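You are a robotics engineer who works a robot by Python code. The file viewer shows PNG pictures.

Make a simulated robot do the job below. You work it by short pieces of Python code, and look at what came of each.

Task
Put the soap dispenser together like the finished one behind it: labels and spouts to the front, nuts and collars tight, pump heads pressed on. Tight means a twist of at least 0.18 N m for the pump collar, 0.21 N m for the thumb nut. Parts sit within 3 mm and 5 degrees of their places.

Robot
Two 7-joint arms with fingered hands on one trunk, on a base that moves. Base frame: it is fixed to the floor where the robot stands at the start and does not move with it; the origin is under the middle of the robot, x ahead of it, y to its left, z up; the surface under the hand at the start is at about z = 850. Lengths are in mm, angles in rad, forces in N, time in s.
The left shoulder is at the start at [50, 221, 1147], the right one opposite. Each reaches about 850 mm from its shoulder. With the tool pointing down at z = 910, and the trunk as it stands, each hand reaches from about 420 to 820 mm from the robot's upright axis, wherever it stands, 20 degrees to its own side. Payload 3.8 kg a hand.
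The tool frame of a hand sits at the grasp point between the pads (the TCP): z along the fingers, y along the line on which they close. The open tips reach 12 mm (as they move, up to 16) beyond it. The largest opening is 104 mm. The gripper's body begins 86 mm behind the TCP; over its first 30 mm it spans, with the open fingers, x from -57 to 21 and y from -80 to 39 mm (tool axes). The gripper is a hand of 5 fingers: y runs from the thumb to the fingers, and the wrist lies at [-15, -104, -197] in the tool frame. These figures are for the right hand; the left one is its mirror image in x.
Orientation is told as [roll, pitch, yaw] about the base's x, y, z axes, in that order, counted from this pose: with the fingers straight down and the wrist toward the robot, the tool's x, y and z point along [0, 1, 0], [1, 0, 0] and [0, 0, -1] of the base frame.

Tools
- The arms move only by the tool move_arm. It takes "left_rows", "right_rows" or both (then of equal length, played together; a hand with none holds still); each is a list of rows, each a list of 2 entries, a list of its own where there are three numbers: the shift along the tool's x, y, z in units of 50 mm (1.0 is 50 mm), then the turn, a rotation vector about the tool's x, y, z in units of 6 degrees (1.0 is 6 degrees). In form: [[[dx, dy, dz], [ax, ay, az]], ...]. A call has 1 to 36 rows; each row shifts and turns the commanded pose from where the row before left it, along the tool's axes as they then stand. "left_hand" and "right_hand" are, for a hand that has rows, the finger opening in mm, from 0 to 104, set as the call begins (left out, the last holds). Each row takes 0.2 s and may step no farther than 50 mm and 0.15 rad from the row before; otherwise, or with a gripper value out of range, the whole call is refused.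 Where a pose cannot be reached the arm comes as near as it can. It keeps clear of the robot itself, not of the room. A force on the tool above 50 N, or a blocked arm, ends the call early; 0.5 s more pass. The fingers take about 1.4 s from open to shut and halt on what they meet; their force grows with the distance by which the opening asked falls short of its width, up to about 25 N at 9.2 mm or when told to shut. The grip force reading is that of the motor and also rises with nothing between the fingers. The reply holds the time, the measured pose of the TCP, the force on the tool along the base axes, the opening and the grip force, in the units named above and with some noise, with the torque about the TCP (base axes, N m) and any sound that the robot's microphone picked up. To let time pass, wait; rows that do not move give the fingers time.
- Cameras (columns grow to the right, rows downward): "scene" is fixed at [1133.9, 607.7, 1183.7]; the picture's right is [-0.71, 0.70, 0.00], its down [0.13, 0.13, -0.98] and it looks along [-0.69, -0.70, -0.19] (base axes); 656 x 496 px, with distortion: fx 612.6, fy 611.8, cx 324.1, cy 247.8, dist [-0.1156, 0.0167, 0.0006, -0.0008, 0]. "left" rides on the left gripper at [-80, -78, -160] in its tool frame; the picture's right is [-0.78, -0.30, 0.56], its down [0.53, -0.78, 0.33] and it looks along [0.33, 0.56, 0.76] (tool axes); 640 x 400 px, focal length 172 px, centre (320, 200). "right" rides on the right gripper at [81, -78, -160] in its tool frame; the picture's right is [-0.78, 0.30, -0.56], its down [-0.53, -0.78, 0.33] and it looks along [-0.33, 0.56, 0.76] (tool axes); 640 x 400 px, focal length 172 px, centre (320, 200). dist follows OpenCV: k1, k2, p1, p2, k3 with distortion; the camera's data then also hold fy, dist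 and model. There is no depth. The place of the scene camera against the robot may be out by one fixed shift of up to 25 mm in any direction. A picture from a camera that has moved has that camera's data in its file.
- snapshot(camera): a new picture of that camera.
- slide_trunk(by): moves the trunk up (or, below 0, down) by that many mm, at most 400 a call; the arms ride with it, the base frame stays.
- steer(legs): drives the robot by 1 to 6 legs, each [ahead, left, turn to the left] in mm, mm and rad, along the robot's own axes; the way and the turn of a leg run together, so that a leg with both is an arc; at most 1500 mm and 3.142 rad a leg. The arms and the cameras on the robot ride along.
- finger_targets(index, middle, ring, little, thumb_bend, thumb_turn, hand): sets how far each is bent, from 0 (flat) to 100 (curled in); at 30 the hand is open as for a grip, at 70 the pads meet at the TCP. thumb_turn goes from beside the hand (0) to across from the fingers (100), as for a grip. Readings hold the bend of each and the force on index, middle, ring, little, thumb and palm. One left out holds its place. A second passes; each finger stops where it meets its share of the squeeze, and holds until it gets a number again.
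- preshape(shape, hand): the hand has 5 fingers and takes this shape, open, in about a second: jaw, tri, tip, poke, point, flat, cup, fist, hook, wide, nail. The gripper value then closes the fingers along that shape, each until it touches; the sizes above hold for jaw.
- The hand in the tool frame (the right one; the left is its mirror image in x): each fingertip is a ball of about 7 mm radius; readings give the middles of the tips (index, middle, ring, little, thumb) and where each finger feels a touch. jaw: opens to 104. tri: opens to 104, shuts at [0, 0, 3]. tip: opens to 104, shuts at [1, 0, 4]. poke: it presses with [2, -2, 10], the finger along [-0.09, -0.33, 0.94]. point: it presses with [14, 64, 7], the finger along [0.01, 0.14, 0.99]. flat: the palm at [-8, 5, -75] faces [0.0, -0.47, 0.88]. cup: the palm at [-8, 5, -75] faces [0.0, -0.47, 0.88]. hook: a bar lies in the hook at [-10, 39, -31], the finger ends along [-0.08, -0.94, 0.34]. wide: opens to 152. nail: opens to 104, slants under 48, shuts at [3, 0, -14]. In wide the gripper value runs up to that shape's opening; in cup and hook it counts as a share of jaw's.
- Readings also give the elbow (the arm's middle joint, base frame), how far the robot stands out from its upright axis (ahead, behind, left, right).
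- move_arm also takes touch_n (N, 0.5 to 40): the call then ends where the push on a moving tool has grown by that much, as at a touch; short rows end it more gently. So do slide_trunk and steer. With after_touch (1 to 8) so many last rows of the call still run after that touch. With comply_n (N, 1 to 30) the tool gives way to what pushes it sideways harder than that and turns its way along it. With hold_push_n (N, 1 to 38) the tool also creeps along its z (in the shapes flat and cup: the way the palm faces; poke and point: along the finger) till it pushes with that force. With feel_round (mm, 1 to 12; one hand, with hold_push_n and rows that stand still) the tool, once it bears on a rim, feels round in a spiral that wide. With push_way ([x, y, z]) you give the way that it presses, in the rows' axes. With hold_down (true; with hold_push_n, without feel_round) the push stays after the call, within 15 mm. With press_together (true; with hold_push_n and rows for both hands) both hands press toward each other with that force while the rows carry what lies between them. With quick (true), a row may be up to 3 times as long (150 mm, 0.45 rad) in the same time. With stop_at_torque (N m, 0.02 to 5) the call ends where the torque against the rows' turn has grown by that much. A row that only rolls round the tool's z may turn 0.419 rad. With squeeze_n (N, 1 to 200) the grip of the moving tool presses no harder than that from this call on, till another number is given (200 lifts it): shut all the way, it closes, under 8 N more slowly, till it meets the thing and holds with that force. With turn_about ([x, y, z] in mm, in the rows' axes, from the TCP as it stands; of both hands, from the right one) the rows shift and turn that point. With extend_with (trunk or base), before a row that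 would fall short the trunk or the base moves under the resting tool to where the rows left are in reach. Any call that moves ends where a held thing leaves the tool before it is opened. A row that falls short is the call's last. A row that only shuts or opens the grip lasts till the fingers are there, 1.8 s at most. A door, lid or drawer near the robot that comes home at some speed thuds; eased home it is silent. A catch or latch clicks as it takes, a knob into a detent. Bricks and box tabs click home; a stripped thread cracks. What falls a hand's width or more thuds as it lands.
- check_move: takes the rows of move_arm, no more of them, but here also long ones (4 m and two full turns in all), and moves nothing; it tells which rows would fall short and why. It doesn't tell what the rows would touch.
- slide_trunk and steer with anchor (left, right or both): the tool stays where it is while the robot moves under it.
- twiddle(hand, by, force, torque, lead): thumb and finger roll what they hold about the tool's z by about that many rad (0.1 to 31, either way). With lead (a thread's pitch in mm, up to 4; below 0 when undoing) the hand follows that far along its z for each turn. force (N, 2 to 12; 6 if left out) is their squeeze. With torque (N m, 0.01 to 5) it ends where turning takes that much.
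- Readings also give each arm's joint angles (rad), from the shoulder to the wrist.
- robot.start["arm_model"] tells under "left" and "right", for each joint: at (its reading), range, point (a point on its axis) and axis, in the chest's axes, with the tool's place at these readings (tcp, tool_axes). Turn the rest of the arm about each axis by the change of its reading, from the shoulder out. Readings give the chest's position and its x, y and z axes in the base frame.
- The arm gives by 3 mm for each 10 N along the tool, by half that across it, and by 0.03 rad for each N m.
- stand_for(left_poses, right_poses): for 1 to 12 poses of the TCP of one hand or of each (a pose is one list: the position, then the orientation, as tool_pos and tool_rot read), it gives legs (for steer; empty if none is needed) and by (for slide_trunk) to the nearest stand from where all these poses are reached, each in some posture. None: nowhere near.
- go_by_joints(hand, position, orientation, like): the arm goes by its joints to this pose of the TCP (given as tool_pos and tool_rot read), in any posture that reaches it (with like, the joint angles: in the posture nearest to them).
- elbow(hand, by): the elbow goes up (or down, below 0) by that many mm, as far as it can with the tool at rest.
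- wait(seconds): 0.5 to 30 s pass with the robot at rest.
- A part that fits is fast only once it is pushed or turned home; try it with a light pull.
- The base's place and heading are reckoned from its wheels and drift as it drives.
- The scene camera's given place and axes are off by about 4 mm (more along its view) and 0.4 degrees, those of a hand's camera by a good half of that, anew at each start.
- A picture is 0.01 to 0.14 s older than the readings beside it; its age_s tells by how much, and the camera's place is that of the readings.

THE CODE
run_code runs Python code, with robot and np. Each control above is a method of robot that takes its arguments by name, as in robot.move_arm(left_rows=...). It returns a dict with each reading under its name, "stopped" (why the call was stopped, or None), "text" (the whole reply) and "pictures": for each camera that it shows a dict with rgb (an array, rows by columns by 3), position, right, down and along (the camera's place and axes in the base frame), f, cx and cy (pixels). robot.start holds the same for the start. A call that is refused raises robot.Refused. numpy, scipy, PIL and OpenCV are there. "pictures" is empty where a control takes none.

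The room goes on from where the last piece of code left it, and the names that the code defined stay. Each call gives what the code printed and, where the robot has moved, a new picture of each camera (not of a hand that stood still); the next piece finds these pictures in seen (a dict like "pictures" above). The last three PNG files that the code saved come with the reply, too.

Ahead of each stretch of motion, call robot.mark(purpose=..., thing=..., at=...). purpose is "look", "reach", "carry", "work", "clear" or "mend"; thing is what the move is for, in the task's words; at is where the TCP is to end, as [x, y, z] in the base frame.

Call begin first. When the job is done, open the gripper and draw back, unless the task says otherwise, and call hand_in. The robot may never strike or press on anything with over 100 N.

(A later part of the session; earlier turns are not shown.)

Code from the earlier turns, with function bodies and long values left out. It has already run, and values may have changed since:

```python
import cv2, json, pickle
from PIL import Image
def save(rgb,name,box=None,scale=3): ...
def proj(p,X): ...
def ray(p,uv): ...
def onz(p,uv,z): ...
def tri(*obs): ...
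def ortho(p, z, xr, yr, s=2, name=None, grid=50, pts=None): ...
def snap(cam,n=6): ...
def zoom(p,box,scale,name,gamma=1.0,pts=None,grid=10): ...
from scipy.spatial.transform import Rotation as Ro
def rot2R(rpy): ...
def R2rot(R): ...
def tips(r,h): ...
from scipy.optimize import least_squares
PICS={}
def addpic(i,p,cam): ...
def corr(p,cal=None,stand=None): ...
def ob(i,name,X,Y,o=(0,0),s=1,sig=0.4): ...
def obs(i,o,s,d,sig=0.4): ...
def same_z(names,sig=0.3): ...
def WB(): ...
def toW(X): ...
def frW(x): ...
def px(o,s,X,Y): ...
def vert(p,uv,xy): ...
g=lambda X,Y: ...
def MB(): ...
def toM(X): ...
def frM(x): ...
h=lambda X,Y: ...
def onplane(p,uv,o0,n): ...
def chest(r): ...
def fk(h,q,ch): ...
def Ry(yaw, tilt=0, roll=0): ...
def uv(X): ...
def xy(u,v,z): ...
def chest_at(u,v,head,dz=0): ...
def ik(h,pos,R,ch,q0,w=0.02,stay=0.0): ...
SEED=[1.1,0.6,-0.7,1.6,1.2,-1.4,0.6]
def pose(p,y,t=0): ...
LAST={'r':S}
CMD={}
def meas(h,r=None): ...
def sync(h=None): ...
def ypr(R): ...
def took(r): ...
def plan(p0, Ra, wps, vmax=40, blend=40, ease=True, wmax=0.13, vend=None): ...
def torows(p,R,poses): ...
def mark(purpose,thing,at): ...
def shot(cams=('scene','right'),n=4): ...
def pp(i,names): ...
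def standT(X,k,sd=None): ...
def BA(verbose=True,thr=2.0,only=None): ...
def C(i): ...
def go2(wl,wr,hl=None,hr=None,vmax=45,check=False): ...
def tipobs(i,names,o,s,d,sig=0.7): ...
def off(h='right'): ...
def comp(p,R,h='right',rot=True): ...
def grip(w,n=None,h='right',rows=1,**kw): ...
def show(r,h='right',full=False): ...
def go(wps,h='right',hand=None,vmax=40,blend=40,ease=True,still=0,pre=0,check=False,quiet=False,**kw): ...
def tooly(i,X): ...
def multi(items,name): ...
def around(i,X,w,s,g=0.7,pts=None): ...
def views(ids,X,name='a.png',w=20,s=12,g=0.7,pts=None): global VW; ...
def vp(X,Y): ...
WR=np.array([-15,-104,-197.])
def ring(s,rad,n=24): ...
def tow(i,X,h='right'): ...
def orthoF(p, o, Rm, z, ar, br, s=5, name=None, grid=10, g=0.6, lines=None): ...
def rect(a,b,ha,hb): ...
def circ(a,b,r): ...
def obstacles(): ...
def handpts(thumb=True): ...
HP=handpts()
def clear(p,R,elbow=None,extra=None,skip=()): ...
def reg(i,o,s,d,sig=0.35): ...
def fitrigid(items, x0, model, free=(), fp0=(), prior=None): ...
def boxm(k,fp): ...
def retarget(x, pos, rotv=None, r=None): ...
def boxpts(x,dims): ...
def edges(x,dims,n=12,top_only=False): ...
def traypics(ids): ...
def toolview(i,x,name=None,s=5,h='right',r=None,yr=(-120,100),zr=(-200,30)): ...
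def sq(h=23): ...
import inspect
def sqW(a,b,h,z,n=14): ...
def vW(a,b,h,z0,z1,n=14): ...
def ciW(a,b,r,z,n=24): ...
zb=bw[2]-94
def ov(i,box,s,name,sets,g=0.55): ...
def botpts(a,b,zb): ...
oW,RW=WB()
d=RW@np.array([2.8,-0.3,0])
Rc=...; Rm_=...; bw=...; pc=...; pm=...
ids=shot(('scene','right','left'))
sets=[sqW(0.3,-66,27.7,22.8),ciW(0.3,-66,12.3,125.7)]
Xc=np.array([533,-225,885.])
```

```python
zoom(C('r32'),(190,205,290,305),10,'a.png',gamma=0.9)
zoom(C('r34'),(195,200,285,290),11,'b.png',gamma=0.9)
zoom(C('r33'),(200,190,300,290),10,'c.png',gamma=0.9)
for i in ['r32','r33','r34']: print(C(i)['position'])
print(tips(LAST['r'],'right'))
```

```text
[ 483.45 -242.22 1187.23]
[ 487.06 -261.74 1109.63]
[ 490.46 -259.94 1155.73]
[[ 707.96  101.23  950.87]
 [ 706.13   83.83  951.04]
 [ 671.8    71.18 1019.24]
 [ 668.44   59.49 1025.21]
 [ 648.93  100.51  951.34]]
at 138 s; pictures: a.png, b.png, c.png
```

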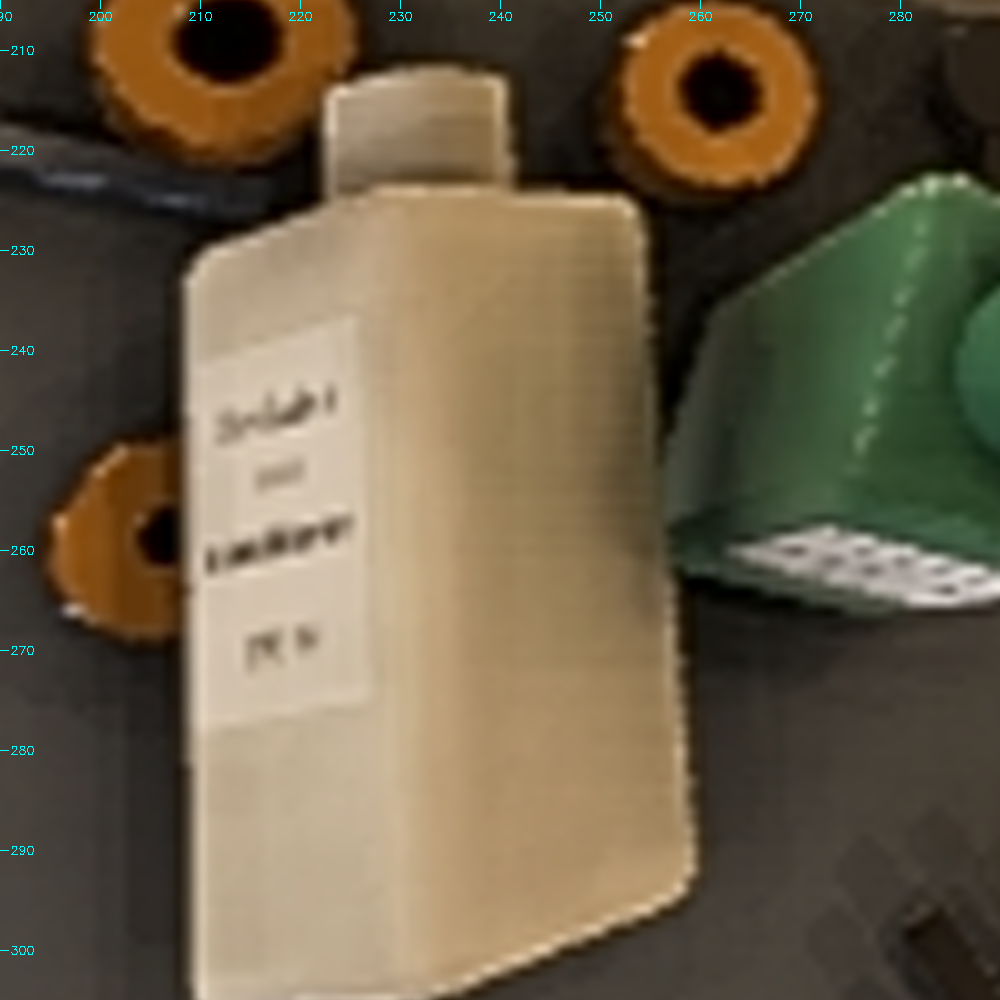

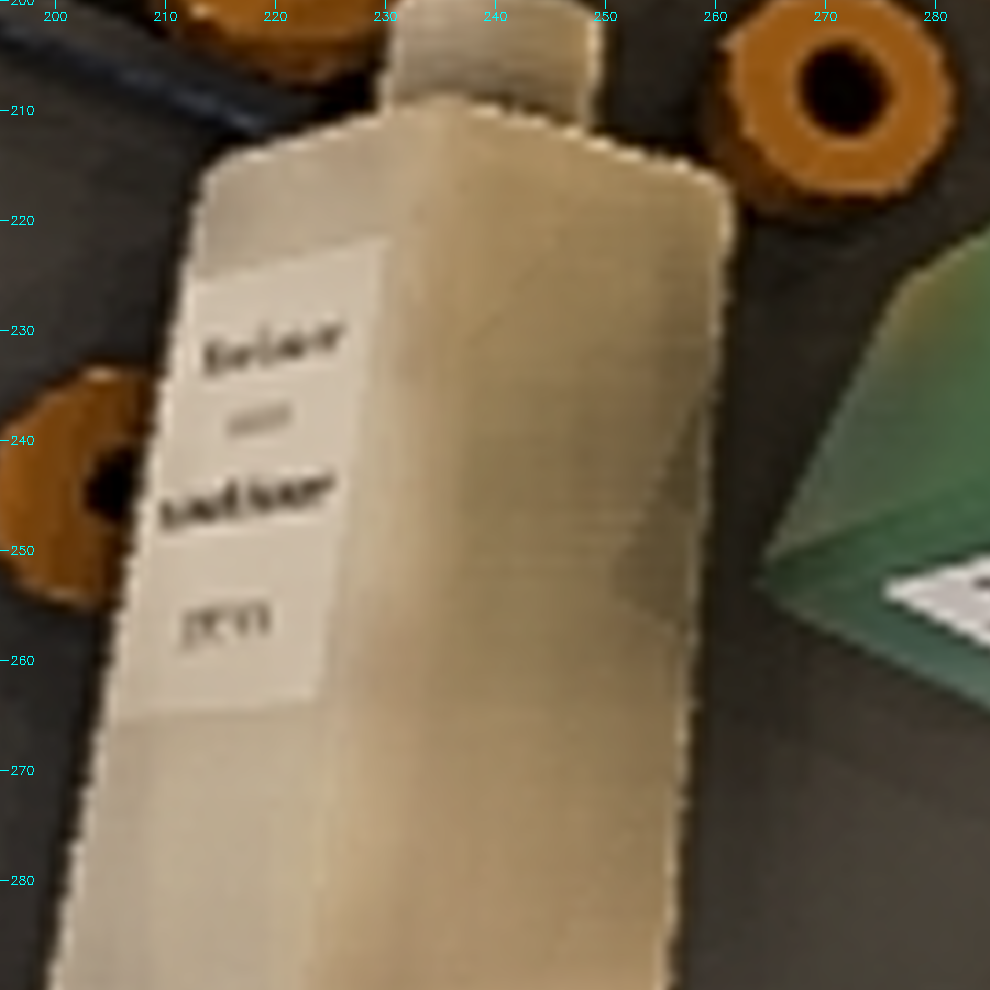

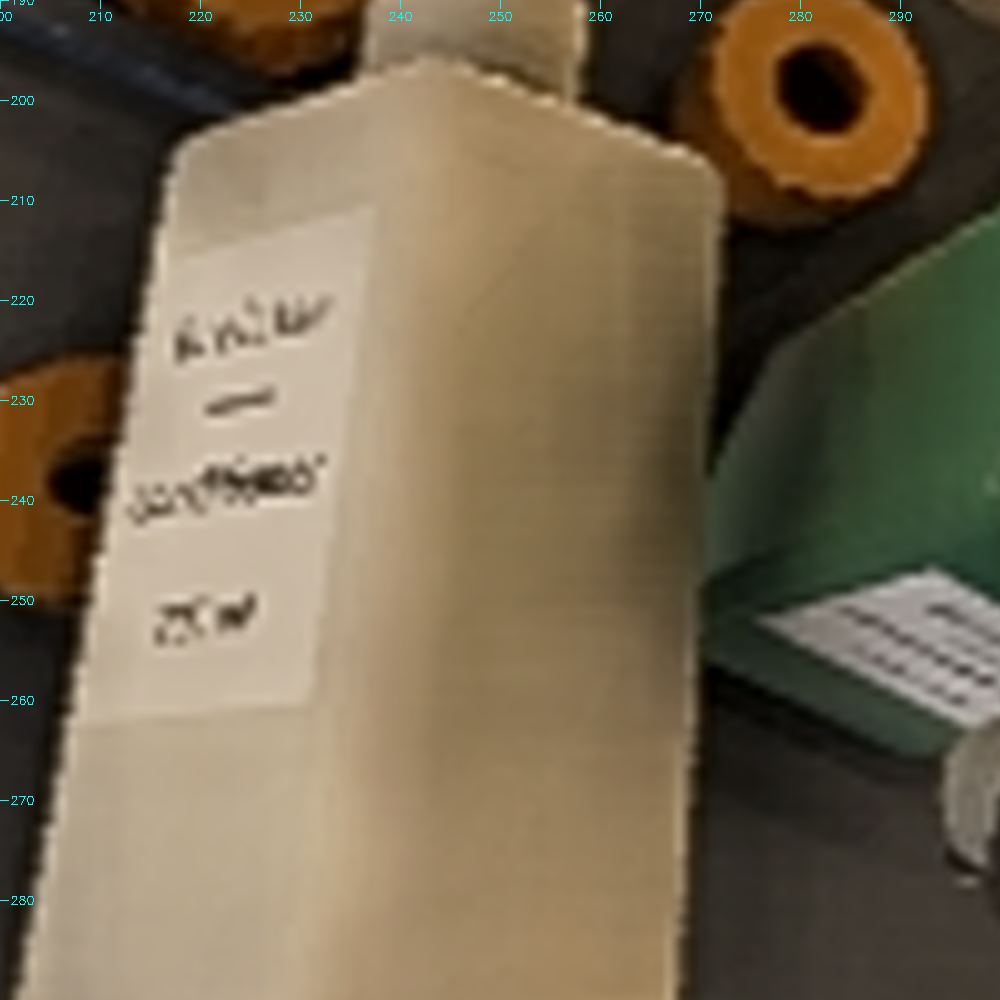

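```python
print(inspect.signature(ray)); print(ray(C('s36'),(240,300)))
def rayd(p,uv_):
    o_=np.array(p['position'],float); X=onz(p,uv_,0.0); d=np.asarray(X)-o_; d/=np.linalg.norm(d)
    if d@np.array(p['along'])<0: d=-d
    return o_,d
def sdf_bot(Q,h,rc,L=103.2,Ln=125.7,rn=12.2):
    q=np.abs(Q-[0,0,L/2])-np.array([h-rc,h-rc,L/2-rc])
    d1=np.linalg.norm(np.maximum(q,0),axis=1)+np.minimum(q.max(1),0)-rc
    q2=np.c_[np.hypot(Q[:,0],Q[:,1])-rn,np.abs(Q[:,2]-(Ln-15))-15]
    d2=np.linalg.norm(np.maximum(q2,0),axis=1)+np.minimum(q2.max(1),0)
    return np.minimum(d1,d2)
def silfit(sil,p0,R0_,sdf,fp0=(),ptobs=(),prior=None,ctr=np.array([0,0,60.]),span=90):
    rays=[]
    for i,o_,s_,L in sil:
        for X,Y in L: rays.append(rayd(C(i),px(o_,s_,X,Y)))
    def f(x):
        Rx=Ro.from_rotvec(x[3:6]).as_matrix()@R0_; p_=p0+x[:3]
        out=[]
        c_=p_+Rx@ctr
        for o_,d in rays:
            t=(c_-o_)@d+np.linspace(-span,span,721)
            out.append(sdf((o_+t[:,None]*d-p_)@Rx,*x[6:]).min())
        for i,uv_,Ql in ptobs:
            o_,d=rayd(C(i),uv_); X=p_+Rx@np.array(Ql)-o_; out+=list(np.cross(X,d))
        if prior: out+=list(prior(p_,Rx,x[6:]))
        return np.array(out)
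    res=least_squares(f,np.r_[np.zeros(6),fp0],diff_step=None,x_scale=np.r_[1,1,1,.02,.02,.02,np.ones(len(fp0))],loss='soft_l1')
    x=res.x
    print('res',np.round(f(x),1)); print('free',x[6:])
    return p0+x[:3],Ro.from_rotvec(x[3:6]).as_matrix()@R0_
sil=[('r32',(190,205),10,[(185,290),(188,500),(192,750),(195,950),(250,232),(300,215),(550,191),(610,195),(648,260),(665,500),(685,720),(697,850),(650,915),(550,958),(470,990),(325,120),(325,170),(508,110),(512,170),(420,66)]),
('r33',(200,190),10,[(165,190),(115,480),(70,730),(25,970),(250,112),(330,90),(620,122),(722,220),(705,560),(680,950),(360,30),(580,40)]),
('r34',(195,200),11,[(195,210),(140,500),(100,700),(55,960),(280,143),(360,120),(660,156),(730,260),(700,600),(672,950),(380,50),(600,60)]),
('s36',(190,255),10,[(290,250),(450,203),(620,258),(240,410),(280,475),(400,558),(470,590)])]
# bottle frame: z axis to neck, x axis = label normal
n0=np.array([-np.cos(0.52),0,np.sin(0.52)]); z0=np.array([0,1.,0]); R0b=np.c_[n0,np.cross(z0,n0),z0]
pB,RB=silfit(sil,np.array([530,-290,889.]),R0b,sdf_bot,(23,4),[('s34',px((190,255),8,582,395),(0,0,125.7))])
print(pB,RB.round(3),pB+RB[:,2]*125.7)
```

```text
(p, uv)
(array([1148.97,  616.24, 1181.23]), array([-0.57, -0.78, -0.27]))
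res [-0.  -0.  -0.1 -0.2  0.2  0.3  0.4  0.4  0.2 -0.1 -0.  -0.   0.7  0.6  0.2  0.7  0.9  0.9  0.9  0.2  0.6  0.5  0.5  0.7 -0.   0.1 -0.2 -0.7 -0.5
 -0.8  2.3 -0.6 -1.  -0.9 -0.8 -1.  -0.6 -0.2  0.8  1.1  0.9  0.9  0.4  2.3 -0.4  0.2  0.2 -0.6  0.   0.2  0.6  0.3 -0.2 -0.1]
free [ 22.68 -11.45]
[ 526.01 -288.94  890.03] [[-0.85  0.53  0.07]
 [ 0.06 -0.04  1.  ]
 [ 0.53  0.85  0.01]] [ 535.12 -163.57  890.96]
at 138 s; pictures: none, as the robot has not moved
```

```python
print(HP.shape); print(np.round(HP).astype(int).tolist()); print(WR); print(obstacles()); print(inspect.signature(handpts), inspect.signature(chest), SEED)
print(LAST['r'].keys())
print(LAST['r']['text'])
print(robot.start['arm_model']['right'])
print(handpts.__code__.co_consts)
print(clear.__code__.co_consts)
```

```text
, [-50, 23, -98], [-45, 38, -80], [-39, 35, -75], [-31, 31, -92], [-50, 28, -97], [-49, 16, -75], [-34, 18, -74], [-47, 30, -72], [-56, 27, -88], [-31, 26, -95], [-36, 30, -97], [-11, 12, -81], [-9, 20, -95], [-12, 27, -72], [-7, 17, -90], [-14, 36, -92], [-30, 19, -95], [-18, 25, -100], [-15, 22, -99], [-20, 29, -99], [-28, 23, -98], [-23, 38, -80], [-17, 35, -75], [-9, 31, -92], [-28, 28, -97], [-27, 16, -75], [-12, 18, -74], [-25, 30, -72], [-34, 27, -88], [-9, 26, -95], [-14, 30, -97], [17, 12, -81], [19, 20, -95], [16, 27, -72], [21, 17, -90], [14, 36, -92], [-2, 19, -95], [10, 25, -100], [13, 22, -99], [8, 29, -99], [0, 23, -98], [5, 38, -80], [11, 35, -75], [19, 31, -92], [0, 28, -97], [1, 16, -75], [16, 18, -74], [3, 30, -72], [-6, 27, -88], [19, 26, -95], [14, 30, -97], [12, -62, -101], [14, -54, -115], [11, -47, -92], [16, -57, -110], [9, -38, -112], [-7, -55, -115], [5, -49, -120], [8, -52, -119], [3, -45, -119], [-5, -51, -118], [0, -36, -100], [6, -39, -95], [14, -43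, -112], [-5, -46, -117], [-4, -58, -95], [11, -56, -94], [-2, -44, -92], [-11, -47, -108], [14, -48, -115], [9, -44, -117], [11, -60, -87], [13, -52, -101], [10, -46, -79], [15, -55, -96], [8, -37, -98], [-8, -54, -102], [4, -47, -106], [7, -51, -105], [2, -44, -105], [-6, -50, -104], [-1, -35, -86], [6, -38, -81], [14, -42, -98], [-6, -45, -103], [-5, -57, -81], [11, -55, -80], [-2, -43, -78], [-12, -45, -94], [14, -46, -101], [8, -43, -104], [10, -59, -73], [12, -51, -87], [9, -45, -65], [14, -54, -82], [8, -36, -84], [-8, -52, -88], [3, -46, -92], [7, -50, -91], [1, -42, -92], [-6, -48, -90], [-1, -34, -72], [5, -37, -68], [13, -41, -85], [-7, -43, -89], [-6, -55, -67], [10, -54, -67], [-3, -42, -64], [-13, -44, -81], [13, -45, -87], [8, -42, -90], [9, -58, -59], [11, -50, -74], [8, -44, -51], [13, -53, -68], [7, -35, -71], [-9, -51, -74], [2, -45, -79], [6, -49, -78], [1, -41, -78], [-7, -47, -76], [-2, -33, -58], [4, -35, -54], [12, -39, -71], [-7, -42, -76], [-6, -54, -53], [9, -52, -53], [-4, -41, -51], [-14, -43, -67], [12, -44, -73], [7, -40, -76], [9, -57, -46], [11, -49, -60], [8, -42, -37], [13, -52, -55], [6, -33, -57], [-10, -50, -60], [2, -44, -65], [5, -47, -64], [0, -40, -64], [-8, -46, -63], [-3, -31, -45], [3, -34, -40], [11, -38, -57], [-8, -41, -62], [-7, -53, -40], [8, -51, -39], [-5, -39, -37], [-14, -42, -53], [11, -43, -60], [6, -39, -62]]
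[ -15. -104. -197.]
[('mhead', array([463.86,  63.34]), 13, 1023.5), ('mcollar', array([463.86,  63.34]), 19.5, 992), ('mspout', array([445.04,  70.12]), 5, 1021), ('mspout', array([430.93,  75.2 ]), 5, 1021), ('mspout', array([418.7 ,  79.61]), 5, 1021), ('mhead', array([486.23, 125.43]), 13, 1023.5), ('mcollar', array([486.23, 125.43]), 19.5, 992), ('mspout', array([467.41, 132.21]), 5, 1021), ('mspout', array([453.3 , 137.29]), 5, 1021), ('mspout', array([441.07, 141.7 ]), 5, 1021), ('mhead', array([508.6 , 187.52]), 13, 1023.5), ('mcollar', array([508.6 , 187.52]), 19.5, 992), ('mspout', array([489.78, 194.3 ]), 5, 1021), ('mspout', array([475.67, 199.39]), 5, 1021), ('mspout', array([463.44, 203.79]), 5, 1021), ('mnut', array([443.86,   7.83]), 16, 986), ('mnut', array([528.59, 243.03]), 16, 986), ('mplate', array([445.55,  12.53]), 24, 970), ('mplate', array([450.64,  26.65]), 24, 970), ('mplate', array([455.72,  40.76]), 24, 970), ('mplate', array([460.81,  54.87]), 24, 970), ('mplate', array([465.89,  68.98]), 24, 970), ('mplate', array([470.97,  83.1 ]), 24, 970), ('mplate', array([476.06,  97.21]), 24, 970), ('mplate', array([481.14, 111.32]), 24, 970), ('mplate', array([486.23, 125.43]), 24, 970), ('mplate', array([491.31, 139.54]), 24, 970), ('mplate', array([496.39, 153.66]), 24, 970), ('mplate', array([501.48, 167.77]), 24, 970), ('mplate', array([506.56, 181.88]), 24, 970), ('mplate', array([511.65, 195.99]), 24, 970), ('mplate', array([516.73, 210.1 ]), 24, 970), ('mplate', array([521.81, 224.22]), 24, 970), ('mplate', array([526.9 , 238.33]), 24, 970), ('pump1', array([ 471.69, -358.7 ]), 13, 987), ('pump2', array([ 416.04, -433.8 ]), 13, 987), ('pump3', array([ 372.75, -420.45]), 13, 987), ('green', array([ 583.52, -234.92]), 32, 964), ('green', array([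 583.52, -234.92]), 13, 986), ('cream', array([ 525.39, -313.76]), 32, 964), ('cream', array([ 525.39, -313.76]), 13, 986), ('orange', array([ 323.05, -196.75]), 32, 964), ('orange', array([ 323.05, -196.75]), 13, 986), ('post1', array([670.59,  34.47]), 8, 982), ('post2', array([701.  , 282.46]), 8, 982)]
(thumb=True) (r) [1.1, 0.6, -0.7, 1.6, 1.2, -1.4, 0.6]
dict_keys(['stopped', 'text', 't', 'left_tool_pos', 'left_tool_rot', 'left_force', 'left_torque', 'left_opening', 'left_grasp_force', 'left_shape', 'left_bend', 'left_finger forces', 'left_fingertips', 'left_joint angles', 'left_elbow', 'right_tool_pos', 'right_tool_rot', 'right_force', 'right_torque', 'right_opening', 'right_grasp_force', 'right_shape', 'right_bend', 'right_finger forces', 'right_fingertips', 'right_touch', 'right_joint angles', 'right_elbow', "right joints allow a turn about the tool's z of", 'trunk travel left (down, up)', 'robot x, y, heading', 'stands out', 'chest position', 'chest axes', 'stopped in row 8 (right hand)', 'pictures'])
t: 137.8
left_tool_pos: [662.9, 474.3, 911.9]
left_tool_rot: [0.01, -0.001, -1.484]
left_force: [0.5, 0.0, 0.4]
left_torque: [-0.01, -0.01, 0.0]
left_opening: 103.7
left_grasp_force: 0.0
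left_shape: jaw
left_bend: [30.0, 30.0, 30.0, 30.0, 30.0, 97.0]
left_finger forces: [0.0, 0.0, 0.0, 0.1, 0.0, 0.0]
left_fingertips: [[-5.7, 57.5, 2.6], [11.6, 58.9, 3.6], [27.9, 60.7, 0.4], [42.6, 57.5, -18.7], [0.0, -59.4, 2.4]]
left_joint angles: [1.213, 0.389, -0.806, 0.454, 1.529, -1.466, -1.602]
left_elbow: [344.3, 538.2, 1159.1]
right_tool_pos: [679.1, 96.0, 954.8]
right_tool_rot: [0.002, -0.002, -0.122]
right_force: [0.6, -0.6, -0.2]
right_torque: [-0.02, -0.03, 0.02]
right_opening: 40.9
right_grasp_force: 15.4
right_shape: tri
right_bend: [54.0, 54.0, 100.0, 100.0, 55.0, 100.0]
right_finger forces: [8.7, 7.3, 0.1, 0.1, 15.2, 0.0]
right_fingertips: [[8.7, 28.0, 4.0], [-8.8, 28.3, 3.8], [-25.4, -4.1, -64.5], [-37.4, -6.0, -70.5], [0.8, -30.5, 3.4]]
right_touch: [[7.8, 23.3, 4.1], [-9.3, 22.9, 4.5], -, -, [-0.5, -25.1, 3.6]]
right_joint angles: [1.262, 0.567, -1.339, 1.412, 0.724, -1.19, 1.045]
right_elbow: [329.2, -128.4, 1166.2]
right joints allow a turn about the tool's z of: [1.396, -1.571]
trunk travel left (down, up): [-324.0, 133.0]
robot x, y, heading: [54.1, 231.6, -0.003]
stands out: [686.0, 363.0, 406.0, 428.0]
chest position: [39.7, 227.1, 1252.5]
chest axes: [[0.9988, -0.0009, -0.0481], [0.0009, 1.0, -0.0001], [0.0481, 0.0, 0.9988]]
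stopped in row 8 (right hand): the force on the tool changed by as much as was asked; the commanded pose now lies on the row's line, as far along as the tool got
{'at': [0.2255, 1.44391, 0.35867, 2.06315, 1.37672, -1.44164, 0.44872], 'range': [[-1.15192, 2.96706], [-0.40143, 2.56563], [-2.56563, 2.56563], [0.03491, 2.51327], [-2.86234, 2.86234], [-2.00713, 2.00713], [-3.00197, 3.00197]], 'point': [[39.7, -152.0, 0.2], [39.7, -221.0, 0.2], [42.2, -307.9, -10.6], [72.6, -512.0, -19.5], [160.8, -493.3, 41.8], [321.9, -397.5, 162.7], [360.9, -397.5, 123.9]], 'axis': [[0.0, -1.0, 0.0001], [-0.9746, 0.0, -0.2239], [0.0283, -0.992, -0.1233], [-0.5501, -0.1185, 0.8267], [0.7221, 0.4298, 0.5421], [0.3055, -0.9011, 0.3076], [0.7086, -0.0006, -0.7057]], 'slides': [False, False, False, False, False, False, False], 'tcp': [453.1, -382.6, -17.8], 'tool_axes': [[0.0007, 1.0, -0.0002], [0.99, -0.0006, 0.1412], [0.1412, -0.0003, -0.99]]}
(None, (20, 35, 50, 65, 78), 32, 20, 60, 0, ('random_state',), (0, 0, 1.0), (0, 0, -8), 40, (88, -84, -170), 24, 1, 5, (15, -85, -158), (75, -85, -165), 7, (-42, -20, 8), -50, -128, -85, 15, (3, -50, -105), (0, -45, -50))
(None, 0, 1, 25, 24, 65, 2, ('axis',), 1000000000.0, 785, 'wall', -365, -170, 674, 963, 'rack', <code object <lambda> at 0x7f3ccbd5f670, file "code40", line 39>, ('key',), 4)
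at 138 s; pictures: none, as the robot has not moved
```

```python
def caps(g,shape='tri'):
    k1=g+13-0.33*(g-28); k2=49+0.42*(g-28)
    L=[]
    fx=[8.7,-8.8] if shape=='tri' else [2.]
    for x in fx:
        L+=[((x,g,3.7),(x*1.1,k1,-9),8),((x*1.1,k1,-9),(x*1.2,k2,-33),9),((x*1.2,k2,-33),(x*1.3,30,-85),10.5)]
    L+=[((0.5,-g-1,3.2),(0,-g-9+0.2*(g-28),-20),8),((0,-g-9+0.2*(g-28),-20),(0,-46,-52),10),((0,-45,-62),(3,-50,-105),16)]
    for x,t in ((-26,(-25.4,-4,-64)),(-42,(-37.4,-6,-70))):
        L+=[(t,(x,4,-48),8),((x,4,-48),(x,26,-48),9),((x,26,-48),(x-3,28,-85),10)]
    L+=[((x,22,-88),(x*0.6-8,-45,-130),17) for x in(-42,-20,6)]
    L+=[((-15,-50,-135),(-15,-104,-197),38),((88,-84,-170),(88,-84,-171),25),((15,-85,-158),(75,-85,-165),8)]
    return L
SM={'colA':(587.7,-166,19,876),'colB':(511.2,-149,19,876),'colC':(345.5,-114,19,876),'nutA':(497.5,-223,15.5,873),'nutB':(427,-319,15.5,873),
 'headA':(644.4,-169,13,877),'headB':(612.5,-351,13,877),'headC':(419,-167.5,13,877),
 'pump1':(471.7,-358.7,13,987),'pump2':(416,-433.8,13,987),'pump3':(372.7,-420.5,13,987),'orange':(323,-196.7,32,964),'orangeN':(323,-196.7,13,986),
 'post1':(670.8,34.7,8,982),'post2':(701,282.5,8,982)}
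g_=frW(np.array([0.3,-66,0]));SM['green']=(g_[0],g_[1],31,963);SM['greenN']=(g_[0],g_[1],13,986)
MOD=[o_ for o_ in obstacles() if o_[0][0]=='m']
def clr(p,R,g=30,elbow=None,shape='tri',extra=(),skip=(),n=4):
    X=[];Rr=[]
    for a,b,r_ in list(caps(g,shape))+list(extra):
        a=np.array(a,float);b=np.array(b,float)
        for t in np.linspace(0,1,max(2,int(np.linalg.norm(b-a)/5))): X.append(p+R@(a+(b-a)*t));Rr.append(r_)
    if elbow is not None:
        w=p+R@WR
        for t in np.linspace(0,1,30): X.append(w+(elbow-w)*t);Rr.append(45)
    X=np.array(X);Rr=np.array(Rr);out={}
    for nme,c_,rad,z in MOD+[(k,np.array(v[:2]),v[2],v[3]) for k,v in SM.items() if k not in skip]:
        dr=np.linalg.norm(X[:,:2]-c_,axis=1)-rad; dz=X[:,2]-z
        d=np.where((dr<0)&(dz<0),np.maximum(dr,dz),np.hypot(np.maximum(dr,0),np.maximum(dz,0)))-Rr
        out[nme]=min(out.get(nme,1e9),d.min())
    U=X[:,0]*0.9336-X[:,1]*0.358;V=X[:,0]*0.358+X[:,1]*0.9336
    out['wall']=(785-U-Rr).min(); out['mat']=(X[:,2]-858.7-Rr).min()
    out['rack']=(np.linalg.norm(np.c_[np.maximum(674-U,0),np.maximum(np.maximum(V+170,-365-V),0),np.maximum(X[:,2]-963,0)],axis=1)-Rr).min()
    return [(k,round(float(v))) for k,v in sorted(out.items(),key=lambda kv:kv[1]) if k not in skip][:n]
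rr=LAST['r']; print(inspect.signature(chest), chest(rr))
ch=chest(rr); q0=np.array(rr['right_joint angles'])
o_=ik('right',*meas('right'),ch,q0); print(o_)
```

```text
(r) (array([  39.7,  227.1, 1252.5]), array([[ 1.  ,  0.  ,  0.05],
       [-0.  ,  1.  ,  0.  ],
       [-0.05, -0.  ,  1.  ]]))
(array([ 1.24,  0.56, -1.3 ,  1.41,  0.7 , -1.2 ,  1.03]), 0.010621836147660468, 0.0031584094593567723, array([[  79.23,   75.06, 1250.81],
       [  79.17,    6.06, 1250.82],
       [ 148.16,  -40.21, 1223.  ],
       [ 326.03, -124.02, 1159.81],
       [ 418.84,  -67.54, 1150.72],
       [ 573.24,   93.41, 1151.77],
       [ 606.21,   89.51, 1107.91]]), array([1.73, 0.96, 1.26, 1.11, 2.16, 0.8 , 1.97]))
at 138 s; pictures: none, as the robot has not moved
```

```python
def Rpick(phi):
    y=-RB[:,0]; ax=RB[:,2]; z=np.cross(ax,y)   # tool x = bottle axis at phi=0
    R=np.c_[ax,y,z]
    # lean: z toward the bottle's bottom
    ph=np.radians(phi)
    return np.c_[ax*np.cos(ph)+z*np.sin(ph),y,z*np.cos(ph)-ax*np.sin(ph)]
def ev(p,R,g=35,q=None,**k):
    q_,e1,e2,P_,mg=ik('right',p,R,ch,q0 if q is None else q)
    return q_,(round(e1,1),round(e2,2),'mg',round(mg.min(),2),int(mg.argmin()),'elb',P_[3].round(),clr(p,R,g,P_[3],**k))
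for s_ in(60,70,80):
  for phi in (0,20,35,45):
    R=Rpick(phi); c=pB+RB[:,2]*s_; p=c-R[:,2]*3.5-Rpick(0)[:,2]*3
    q_,t=ev(p,R,37); print(s_,phi,p.round(),t)
def Rset(yaw,rho):
    R=Ry(yaw); ph=np.radians(rho); x,y,z=R.T
    return np.c_[x*np.cos(ph)-z*np.sin(ph),y,z*np.cos(ph)+x*np.sin(ph)]
for xy_ in[(617,-65),(640,-80)]:
 for yaw in(-30,-15,0,15,30):
  for rho in(45,60,70):
    R=Rset(yaw,rho); p=np.array([*xy_,925.]); q_,t=ev(p,R,37); print(xy_,yaw,rho,t)
```

```text
60 0 [ 534. -229.  896.] (0.0, 0.0, 'mg', 0.71, 5, 'elb', array([ 226., -239., 1185.]), [('mat', 6), ('colA', 30), ('nutA', 32), ('headA', 52)])
60 20 [ 534. -228.  896.] (0.0, 0.0, 'mg', 0.66, 5, 'elb', array([ 235., -235., 1188.]), [('mat', 4), ('colA', 20), ('nutA', 32), ('headA', 44)])
60 35 [ 534. -227.  895.] (0.0, 0.01, 'mg', 0.59, 5, 'elb', array([ 242., -229., 1184.]), [('mat', 2), ('colA', 11), ('nutA', 32), ('headA', 39)])
60 45 [ 533. -227.  895.] (0.0, 0.01, 'mg', 0.54, 5, 'elb', array([ 246., -224., 1177.]), [('mat', 1), ('colA', 4), ('nutA', 32), ('mplate', 37)])
70 0 [ 535. -219.  896.] (0.0, 0.0, 'mg', 0.71, 5, 'elb', array([ 227., -239., 1185.]), [('mat', 7), ('colA', 20), ('nutA', 33), ('headA', 45)])
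70 20 [ 534. -218.  896.] (0.0, 0.0, 'mg', 0.65, 5, 'elb', array([ 237., -233., 1188.]), [('mat', 4), ('colA', 12), ('nutA', 32), ('headA', 38)])
70 35 [ 534. -217.  896.] (0.0, 0.01, 'mg', 0.58, 5, 'elb', array([ 245., -227., 1184.]), [('mat', 2), ('colA', 3), ('nutA', 32), ('headA', 35)])
70 45 [ 534. -217.  895.] (0.0, 0.01, 'mg', 0.53, 5, 'elb', array([ 250., -221., 1178.]), [('colA', -3), ('mat', 1), ('mplate', 31), ('nutA', 32)])
80 0 [ 535. -209.  896.] (0.0, 0.0, 'mg', 0.71, 5, 'elb', array([ 228., -238., 1185.]), [('mat', 7), ('colA', 10), ('nutA', 33), ('headA', 38)])
80 20 [ 535. -208.  896.] (0.0, 0.0, 'mg', 0.64, 5, 'elb', array([ 240., -232., 1189.]), [('colA', 4), ('mat', 4), ('headA', 32), ('nutA', 32)])
80 35 [ 535. -207.  896.] (0.0, 0.01, 'mg', 0.57, 5, 'elb', array([ 249., -224., 1185.]), [('colA', -3), ('mat', 3), ('headA', 31), ('nutA', 32)])
80 45 [ 535. -207.  895.] (0.0, 0.01, 'mg', 0.52, 5, 'elb', array([ 254., -218., 1179.]), [('colA', -7), ('mat', 2), ('mplate', 27), ('mnut', 30)])
(617, -65) -30 45 (0.0, 0.0, 'mg', 0.78, 3, 'elb', array([ 138., -235., 1095.]), [('orangeN', 39), ('colA', 47), ('mat', 49), ('headA', 55)])
(617, -65) -30 60 (0.0, 0.0, 'mg', 0.86, 3, 'elb', array([ 129., -241., 1100.]), [('orangeN', 7), ('orange', 23), ('colA', 32), ('headA', 43)])
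(617, -65) -30 70 (0.0, 0.0, 'mg', 0.95, 3, 'elb', array([ 152., -254., 1135.]), [('orangeN', -5), ('orange', 5), ('colA', 21), ('mat', 33)])
(617, -65) -15 45 (0.0, 0.0, 'mg', 0.95, 3, 'elb', array([ 157., -237., 1106.]), [('orangeN', 45), ('colA', 49), ('headA', 49), ('mat', 49)])
(617, -65) -15 60 (0.1, 0.03, 'mg', 1.08, 3, 'elb', array([ 143., -188., 1040.]), [('orangeN', -8), ('orange', 12), ('colA', 35), ('headA', 35)])
(617, -65) -15 70 (0.0, 0.01, 'mg', 0.85, 6, 'elb', array([ 197., -249., 1165.]), [('colA', 23), ('headA', 25), ('orangeN', 30), ('mat', 33)])
(617, -65) 0 45 (0.1, 0.02, 'mg', 1.14, 5, 'elb', array([ 184., -209., 1081.]), [('orangeN', 38), ('headA', 49), ('mat', 49), ('colA', 53)])
(617, -65) 0 60 (0.1, 0.03, 'mg', 0.99, 5, 'elb', array([ 192., -179., 1053.]), [('orangeN', 3), ('orange', 22), ('headA', 34), ('colA', 40)])
(617, -65) 0 70 (0.0, 0.01, 'mg', 0.77, 5, 'elb', array([ 211., -134., 1029.]), [('orangeN', -23), ('orange', -5), ('headA', 22), ('colA', 31)])
(617, -65) 15 45 (0.1, 0.01, 'mg', 0.81, 5, 'elb', array([ 232., -179., 1082.]), [('orangeN', 42), ('mat', 49), ('headA', 52), ('colA', 61)])
(617, -65) 15 60 (0.0, 0.01, 'mg', 0.61, 5, 'elb', array([ 262., -147., 1080.]), [('orangeN', 31), ('headA', 39), ('mat', 44), ('orange', 47)])
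(617, -65) 15 70 (1.7, 0.25, 'mg', 0.26, 3, 'elb', array([ 299., -128., 1110.]), [('headA', 23), ('mat', 33), ('colA', 41), ('orangeN', 52)])
(617, -65) 30 45 (0.1, 0.03, 'mg', 0.51, 3, 'elb', array([ 296., -143., 1121.]), [('mat', 49), ('headA', 56), ('post1', 60), ('colA', 69)])
(617, -65) 30 60 (17.8, 2.5, 'mg', 0.17, 3, 'elb', array([ 320., -121., 1141.]), [('mat', 44), ('headA', 44), ('colA', 63), ('post1', 63)])
(617, -65) 30 70 (32.6, 4.49, 'mg', 0.16, 3, 'elb', array([ 315., -122., 1132.]), [('headA', 32), ('mat', 33), ('colA', 55), ('wall', 58)])
(640, -80) -30 45 (0.0, 0.0, 'mg', 0.89, 3, 'elb', array([ 157., -233., 1100.]), [('orangeN', 42), ('headA', 44), ('colA', 47), ('mat', 49)])
(640, -80) -30 60 (0.0, 0.01, 'mg', 0.98, 3, 'elb', array([ 169., -253., 1146.]), [('headA', 28), ('orangeN', 30), ('colA', 33), ('orange', 42)])
(640, -80) -30 70 (0.0, 0.01, 'mg', 1.07, 3, 'elb', array([ 176., -250., 1145.]), [('orangeN', 11), ('headA', 19), ('orange', 19), ('colA', 23)])
(640, -80) -15 45 (0.1, 0.01, 'mg', 1.08, 3, 'elb', array([ 173., -216., 1083.]), [('orangeN', 38), ('headA', 43), ('mat', 49), ('colA', 51)])
(640, -80) -15 60 (0.1, 0.02, 'mg', 1.12, 1, 'elb', array([ 168., -184., 1045.]), [('orangeN', -4), ('orange', 16), ('headA', 27), ('colA', 37)])
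(640, -80) -15 70 (0.0, 0.01, 'mg', 0.76, 6, 'elb', array([ 217., -238., 1162.]), [('headA', 17), ('colA', 30), ('mat', 33), ('orangeN', 42)])
(640, -80) 0 45 (0.1, 0.02, 'mg', 1.06, 5, 'elb', array([ 209., -193., 1078.]), [('orangeN', 38), ('headA', 45), ('mat', 49), ('orange', 58)])
(640, -80) 0 60 (0.0, 0.01, 'mg', 0.89, 5, 'elb', array([ 225., -160., 1057.]), [('orangeN', 9), ('orange', 28), ('headA', 29), ('mat', 44)])
(640, -80) 0 70 (0.0, 0.01, 'mg', 0.71, 3, 'elb', array([ 246., -132., 1053.]), [('orangeN', -1), ('orange', 14), ('headA', 21), ('mat', 33)])
(640, -80) 15 45 (0.0, 0.01, 'mg', 0.73, 5, 'elb', array([ 265., -158., 1094.]), [('headA', 47), ('mat', 49), ('orangeN', 53), ('colA', 67)])
(640, -80) 15 60 (3.9, 0.56, 'mg', 0.21, 3, 'elb', array([ 310., -130., 1132.]), [('headA', 32), ('mat', 44), ('colA', 60), ('wall', 67)])
(640, -80) 15 70 (17.2, 2.46, 'mg', 0.18, 3, 'elb', array([ 307., -130., 1126.]), [('headA', 25), ('mat', 33), ('colA', 53), ('pump1', 61)])
(640, -80) 30 45 (10.4, 1.48, 'mg', 0.18, 3, 'elb', array([ 328., -119., 1158.]), [('mat', 49), ('headA', 54), ('wall', 57), ('colA', 63)])
(640, -80) 30 60 (34.4, 4.83, 'mg', 0.16, 3, 'elb', array([ 321., -123., 1147.]), [('headA', 41), ('wall', 41), ('mat', 44), ('colA', 59)])
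(640, -80) 30 70 (49.1, 6.79, 'mg', 0.16, 3, 'elb', array([ 316., -125., 1137.]), [('wall', 32), ('mat', 33), ('headA', 34), ('colA', 55)])
at 138 s; pictures: none, as the robot has not moved
```

```python
pO=np.array([323.05,-196.75,975.]); sL=frW(np.array([0.3,66,975-858.8]))
for yaw in(-20,-10,0,10,20,30,41):
    q_,t=ev(pO,Ry(yaw),25,skip=('orange','orangeN')); q2,t2=ev(sL,Ry(yaw+42),25)
    q3,t3=ev(pO+[0,0,60],Ry(yaw),25,skip=('orange','orangeN'))
    print(yaw,t,'\n    up',t3[:5],'\n   ',t2)
cand=[i for i in PICS if i[0]=='r']
for i in cand:
    p_=C(i); d=np.array([323,-197,940.])-p_['position']
    u_=proj(p_,np.array([323,-197,940.]))
    if d@p_['along']>0 and 0<u_[0]<640 and 0<u_[1]<400: print(i,u_.round(),round(np.linalg.norm(d)),np.round(p_['position']))
```

```text
-20 (5.7, 0.64, 'mg', 0.0, 3, 'elb', array([ -44., -240., 1353.]), [('mat', 105), ('headC', 105), ('colC', 107), ('nutB', 145)]) 
    up (13.6, 1.79, 'mg', 0.0, 3) 
    (0.0, 0.0, 'mg', 0.68, 1, 'elb', array([ 356.,  -47., 1168.]), [('post2', 27), ('green', 83), ('greenN', 86), ('mhead', 101)])
-10 (0.4, 0.04, 'mg', 0.02, 3, 'elb', array([ -51., -234., 1358.]), [('headC', 104), ('colC', 104), ('mat', 105), ('nutB', 147)]) 
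    up (4.5, 0.59, 'mg', 0.0, 3) 
    (0.0, 0.0, 'mg', 0.68, 1, 'elb', array([ 355.,  -48., 1166.]), [('post2', 20), ('green', 78), ('greenN', 91), ('mhead', 100)])
0 (0.3, 0.03, 'mg', 0.07, 3, 'elb', array([ -51., -233., 1360.]), [('colC', 102), ('headC', 104), ('mat', 105), ('nutB', 149)]) 
    up (0.4, 0.05, 'mg', 0.03, 3) 
    (0.0, 0.0, 'mg', 0.67, 1, 'elb', array([ 356.,  -44., 1166.]), [('post2', 13), ('green', 74), ('greenN', 85), ('mhead', 101)])
10 (0.3, 0.03, 'mg', 0.13, 3, 'elb', array([  21., -218., 1432.]), [('colC', 100), ('mat', 105), ('headC', 105), ('pump1', 152)]) 
    up (0.3, 0.04, 'mg', 0.1, 3) 
    (0.0, 0.0, 'mg', 0.63, 1, 'elb', array([ 358.,  -35., 1168.]), [('post2', 7), ('green', 70), ('greenN', 80), ('mhead', 103)])
20 (0.2, 0.03, 'mg', 0.2, 3, 'elb', array([  12., -226., 1418.]), [('colC', 98), ('mat', 105), ('headC', 105), ('pump1', 152)]) 
    up (0.2, 0.03, 'mg', 0.16, 3) 
    (0.0, 0.01, 'mg', 0.57, 1, 'elb', array([ 361.,  -18., 1174.]), [('post2', 3), ('green', 66), ('greenN', 76), ('mat', 105)])
30 (0.2, 0.02, 'mg', 0.26, 3, 'elb', array([ -64., -246., 1296.]), [('colC', 97), ('headC', 104), ('mat', 105), ('pump1', 155)]) 
    up (0.2, 0.02, 'mg', 0.23, 3) 
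    (0.2, 0.03, 'mg', 0.47, 1, 'elb', array([ 366.,   11., 1187.]), [('post2', 2), ('green', 64), ('greenN', 74), ('mat', 105)])
41 (0.1, 0.01, 'mg', 0.34, 3, 'elb', array([ -56., -253., 1280.]), [('colC', 96), ('headC', 104), ('mat', 105), ('pump1', 160)]) 
    up (0.1, 0.02, 'mg', 0.3, 3) 
    (6.2, 0.87, 'mg', 0.2, 3, 'elb', array([ 366.,   52., 1210.]), [('post2', 5), ('green', 64), ('greenN', 73), ('mat', 105)])
r0 [ 29. 300.] 311 [ 384. -300. 1227.]
r1 [222. 380.] 420 [ 438.  -76. 1325.]
r14 [139.  53.] 218 [ 176. -271. 1082.]
r17 [144.  49.] 210 [ 180. -269. 1076.]
at 138 s; pictures: none, as the robot has not moved
```

```python
def pathclr(poses,g=30,shape='tri',extra=(),skip=(),q=None):
    worst={}; q_=np.array(LAST['r']['right_joint angles']) if q is None else q; mgm=9
    chx=chest(LAST['r'])
    for p_,R_ in poses:
        q_,e1,e2,P_,mg=ik('right',p_,R_,chx,q_); mgm=min(mgm,mg.min())
        for k,v in clr(p_,R_,g,P_[3],shape,extra,skip,n=8): worst[k]=min(worst.get(k,999),v)
    print('margin',round(mgm,2),sorted(worst.items(),key=lambda kv:kv[1])[:7])
pc,Rc=CMD['right']
wps=[(pc+[0,0,70],Rc),(np.array([560,-50,1055.]),Ry(8)),(np.array([323,-197,1030.]),Ry(20))]
poses=go(wps,check=True,vmax=45)
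print(len(poses)); pathclr(poses,37,skip=())
```

```text
14 every row is in reach
14
margin 0.16 [('green', -1), ('greenN', 14), ('post1', 31), ('orangeN', 36), ('orange', 55), ('mnut', 93), ('mhead', 100)]
at 138 s; pictures: scene
```

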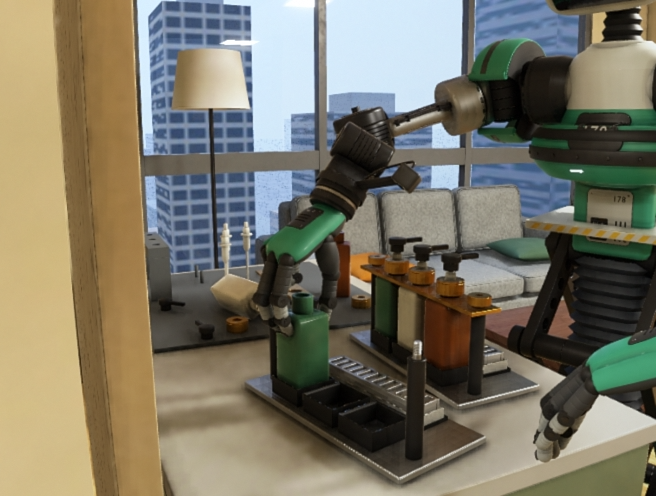

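```python
mark('clear','green bottle',pc+[0,0,70])
r=grip(58,rows=2)
mark('reach','orange bottle',[323,-197,975])
r=go(wps,vmax=45)
ids=shot(('scene','right'));print(ids)
X=np.array([323.05,-196.75,984.4])
ov(ids[1],(230,150,400,300),6,'a.png',[np.array([X+[12.2*np.cos(t),12.2*np.sin(t),0] for t in np.linspace(0,6.28,24)])],g=0.8)
ov(ids[0],(262,275,352,420),6,'b.png',[sqW(0.3,-66,27.7,22.8),ciW(0.3,-66,12.3,125.7)])
```

```text
t=139.5 right pos [679.8  94.7 954.9] yaw/tilt/roll [-6.99 -0.11  0.11] F [-0.3, -0.3, -0.4] T [0.01, -0.02, 0.05] open 58.6 grip 0.1 ff [0.0, 0.0, 0.0, 0.0, 0.0, 0.0] elbow [325.8, -127.3, 1162.3] stopped=None
    {'right_mean force': [0.17, 0.19, 0.42]}
    tips [[8.1, 35.7, 4.3], [-9.0, 35.9, 3.3], [-25.6, -5.7, -57.2], [-37.4, -7.7, -63.3], [-0.1, -37.4, 2.0]] q [1.262, 0.569, -1.339, 1.415, 0.724, -1.19, 1.047] chest [39.7, 227.1, 1252.5]
t=142.7 right pos [ 319.8 -195.9 1031. ] yaw/tilt/roll [20.   -0.11 -0.06] F [-0.2, -0.4, -0.1] T [0.01, 0.01, 0.0] open 58.6 grip 0.2 ff [0.0, 0.0, 0.0, 0.1, 0.0, 0.0] elbow [-91.2, -221.0, 1308.3] stopped=None
    cmd-meas [ 3.2 -1.1 -1. ] [0.01 0.13 0.  ] rows 14
pics ['s37', 'r37']
['s37', 'r37']
at 143 s; pictures: scene, right, a.png, b.png
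```

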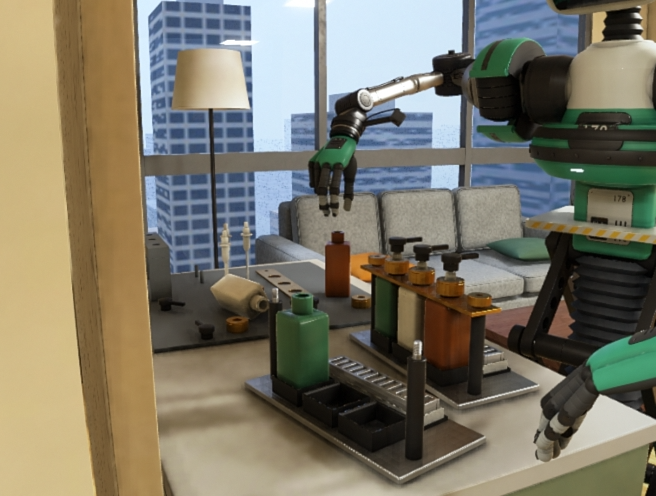

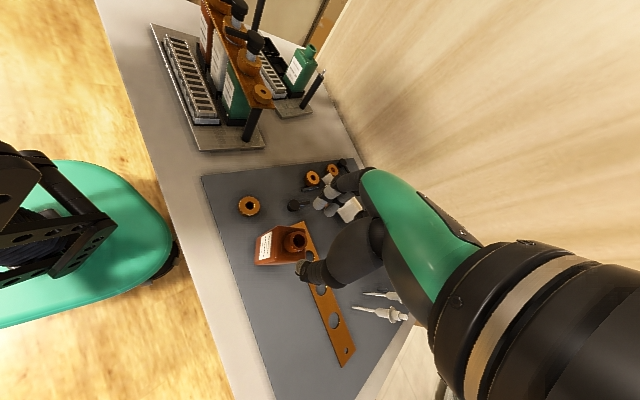

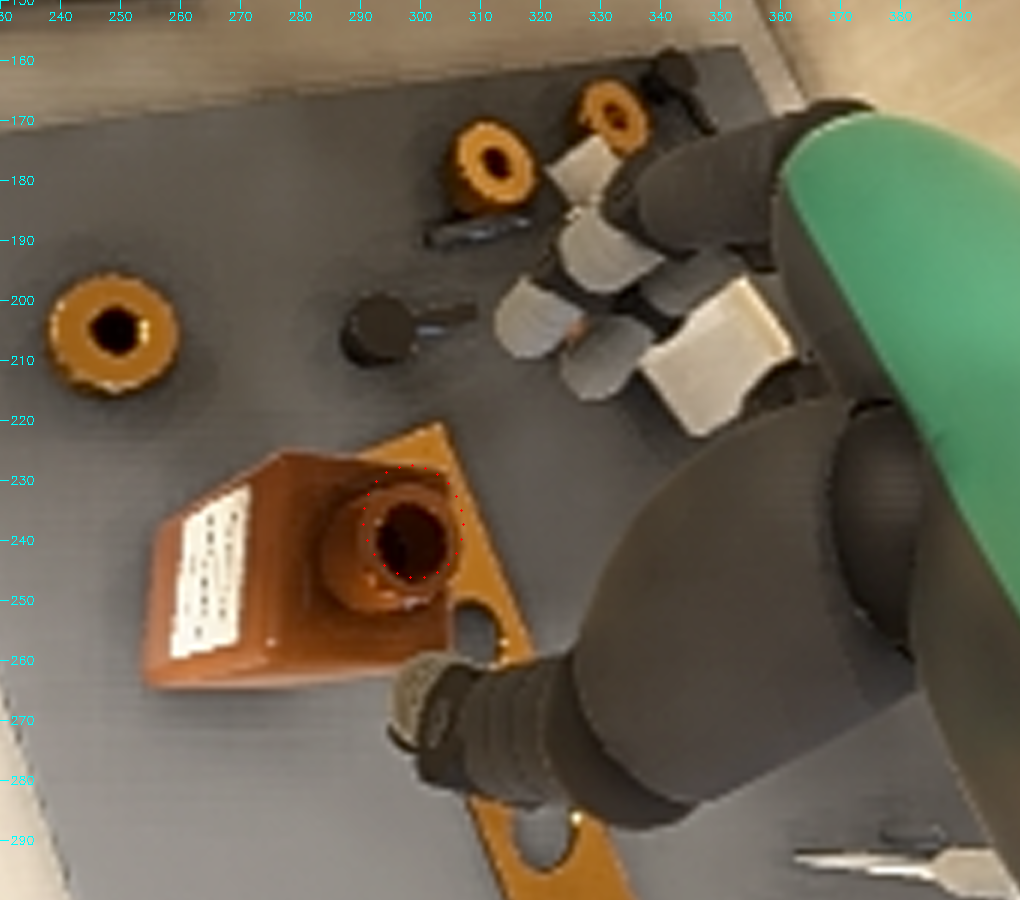

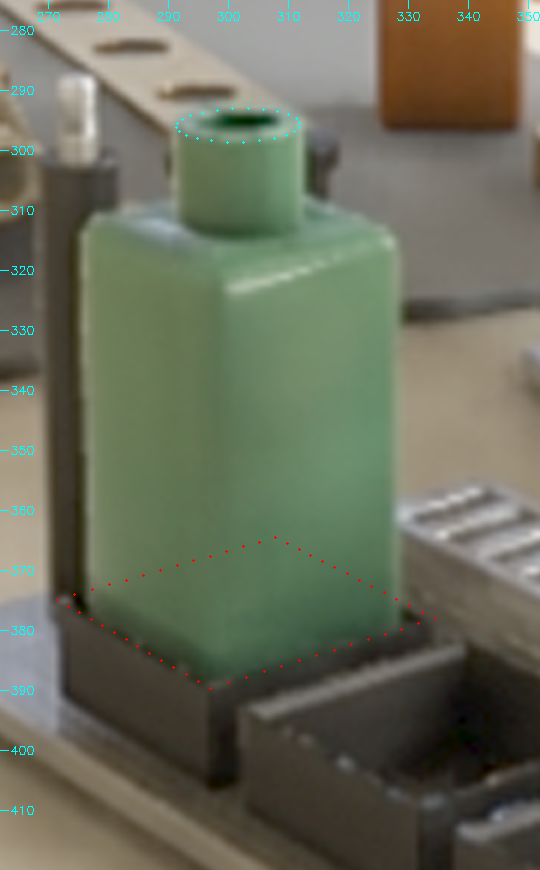

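```python
o=(230,150)
print('orange',onz(C('r37'),px(o,6,410,541),984.4),'colC',onz(C('r37'),px(o,6,116,331),876),'headC',onz(C('r37'),px(o,6,380,327),877),'colB',onz(C('r37'),px(o,6,495,162),876),'colA',onz(C('r37'),px(o,6,614,117),876),'plc2',onz(C('r37'),px(o,6,441,423),863))
T=tips(LAST['r'],'right')
cs=[np.array([t+7*np.array([np.cos(a)*-0.71,np.cos(a)*0.7,np.sin(a)]) for a in np.linspace(0,6.28,16)]) for t in T[[0,1,4]]]
ov('s37',(310,180,365,300),10,'a.png',[np.vstack(cs),np.array([X+[12.2*np.cos(t),12.2*np.sin(t),0] for t in np.linspace(0,6.28,24)])],g=0.8)
zoom(C('r37'),(245,215,315,275),14,'b.png',gamma=0.7)
```

```text
orange [ 319.04 -199.06  984.4 ] colC [ 344.63 -114.39  876.  ] headC [ 415.99 -166.29  877.  ] colB [ 509.51 -147.18  876.  ] colA [ 584.53 -165.55  876.  ] plc2 [ 417.96 -208.36  863.  ]
at 143 s; pictures: a.png, b.png
```

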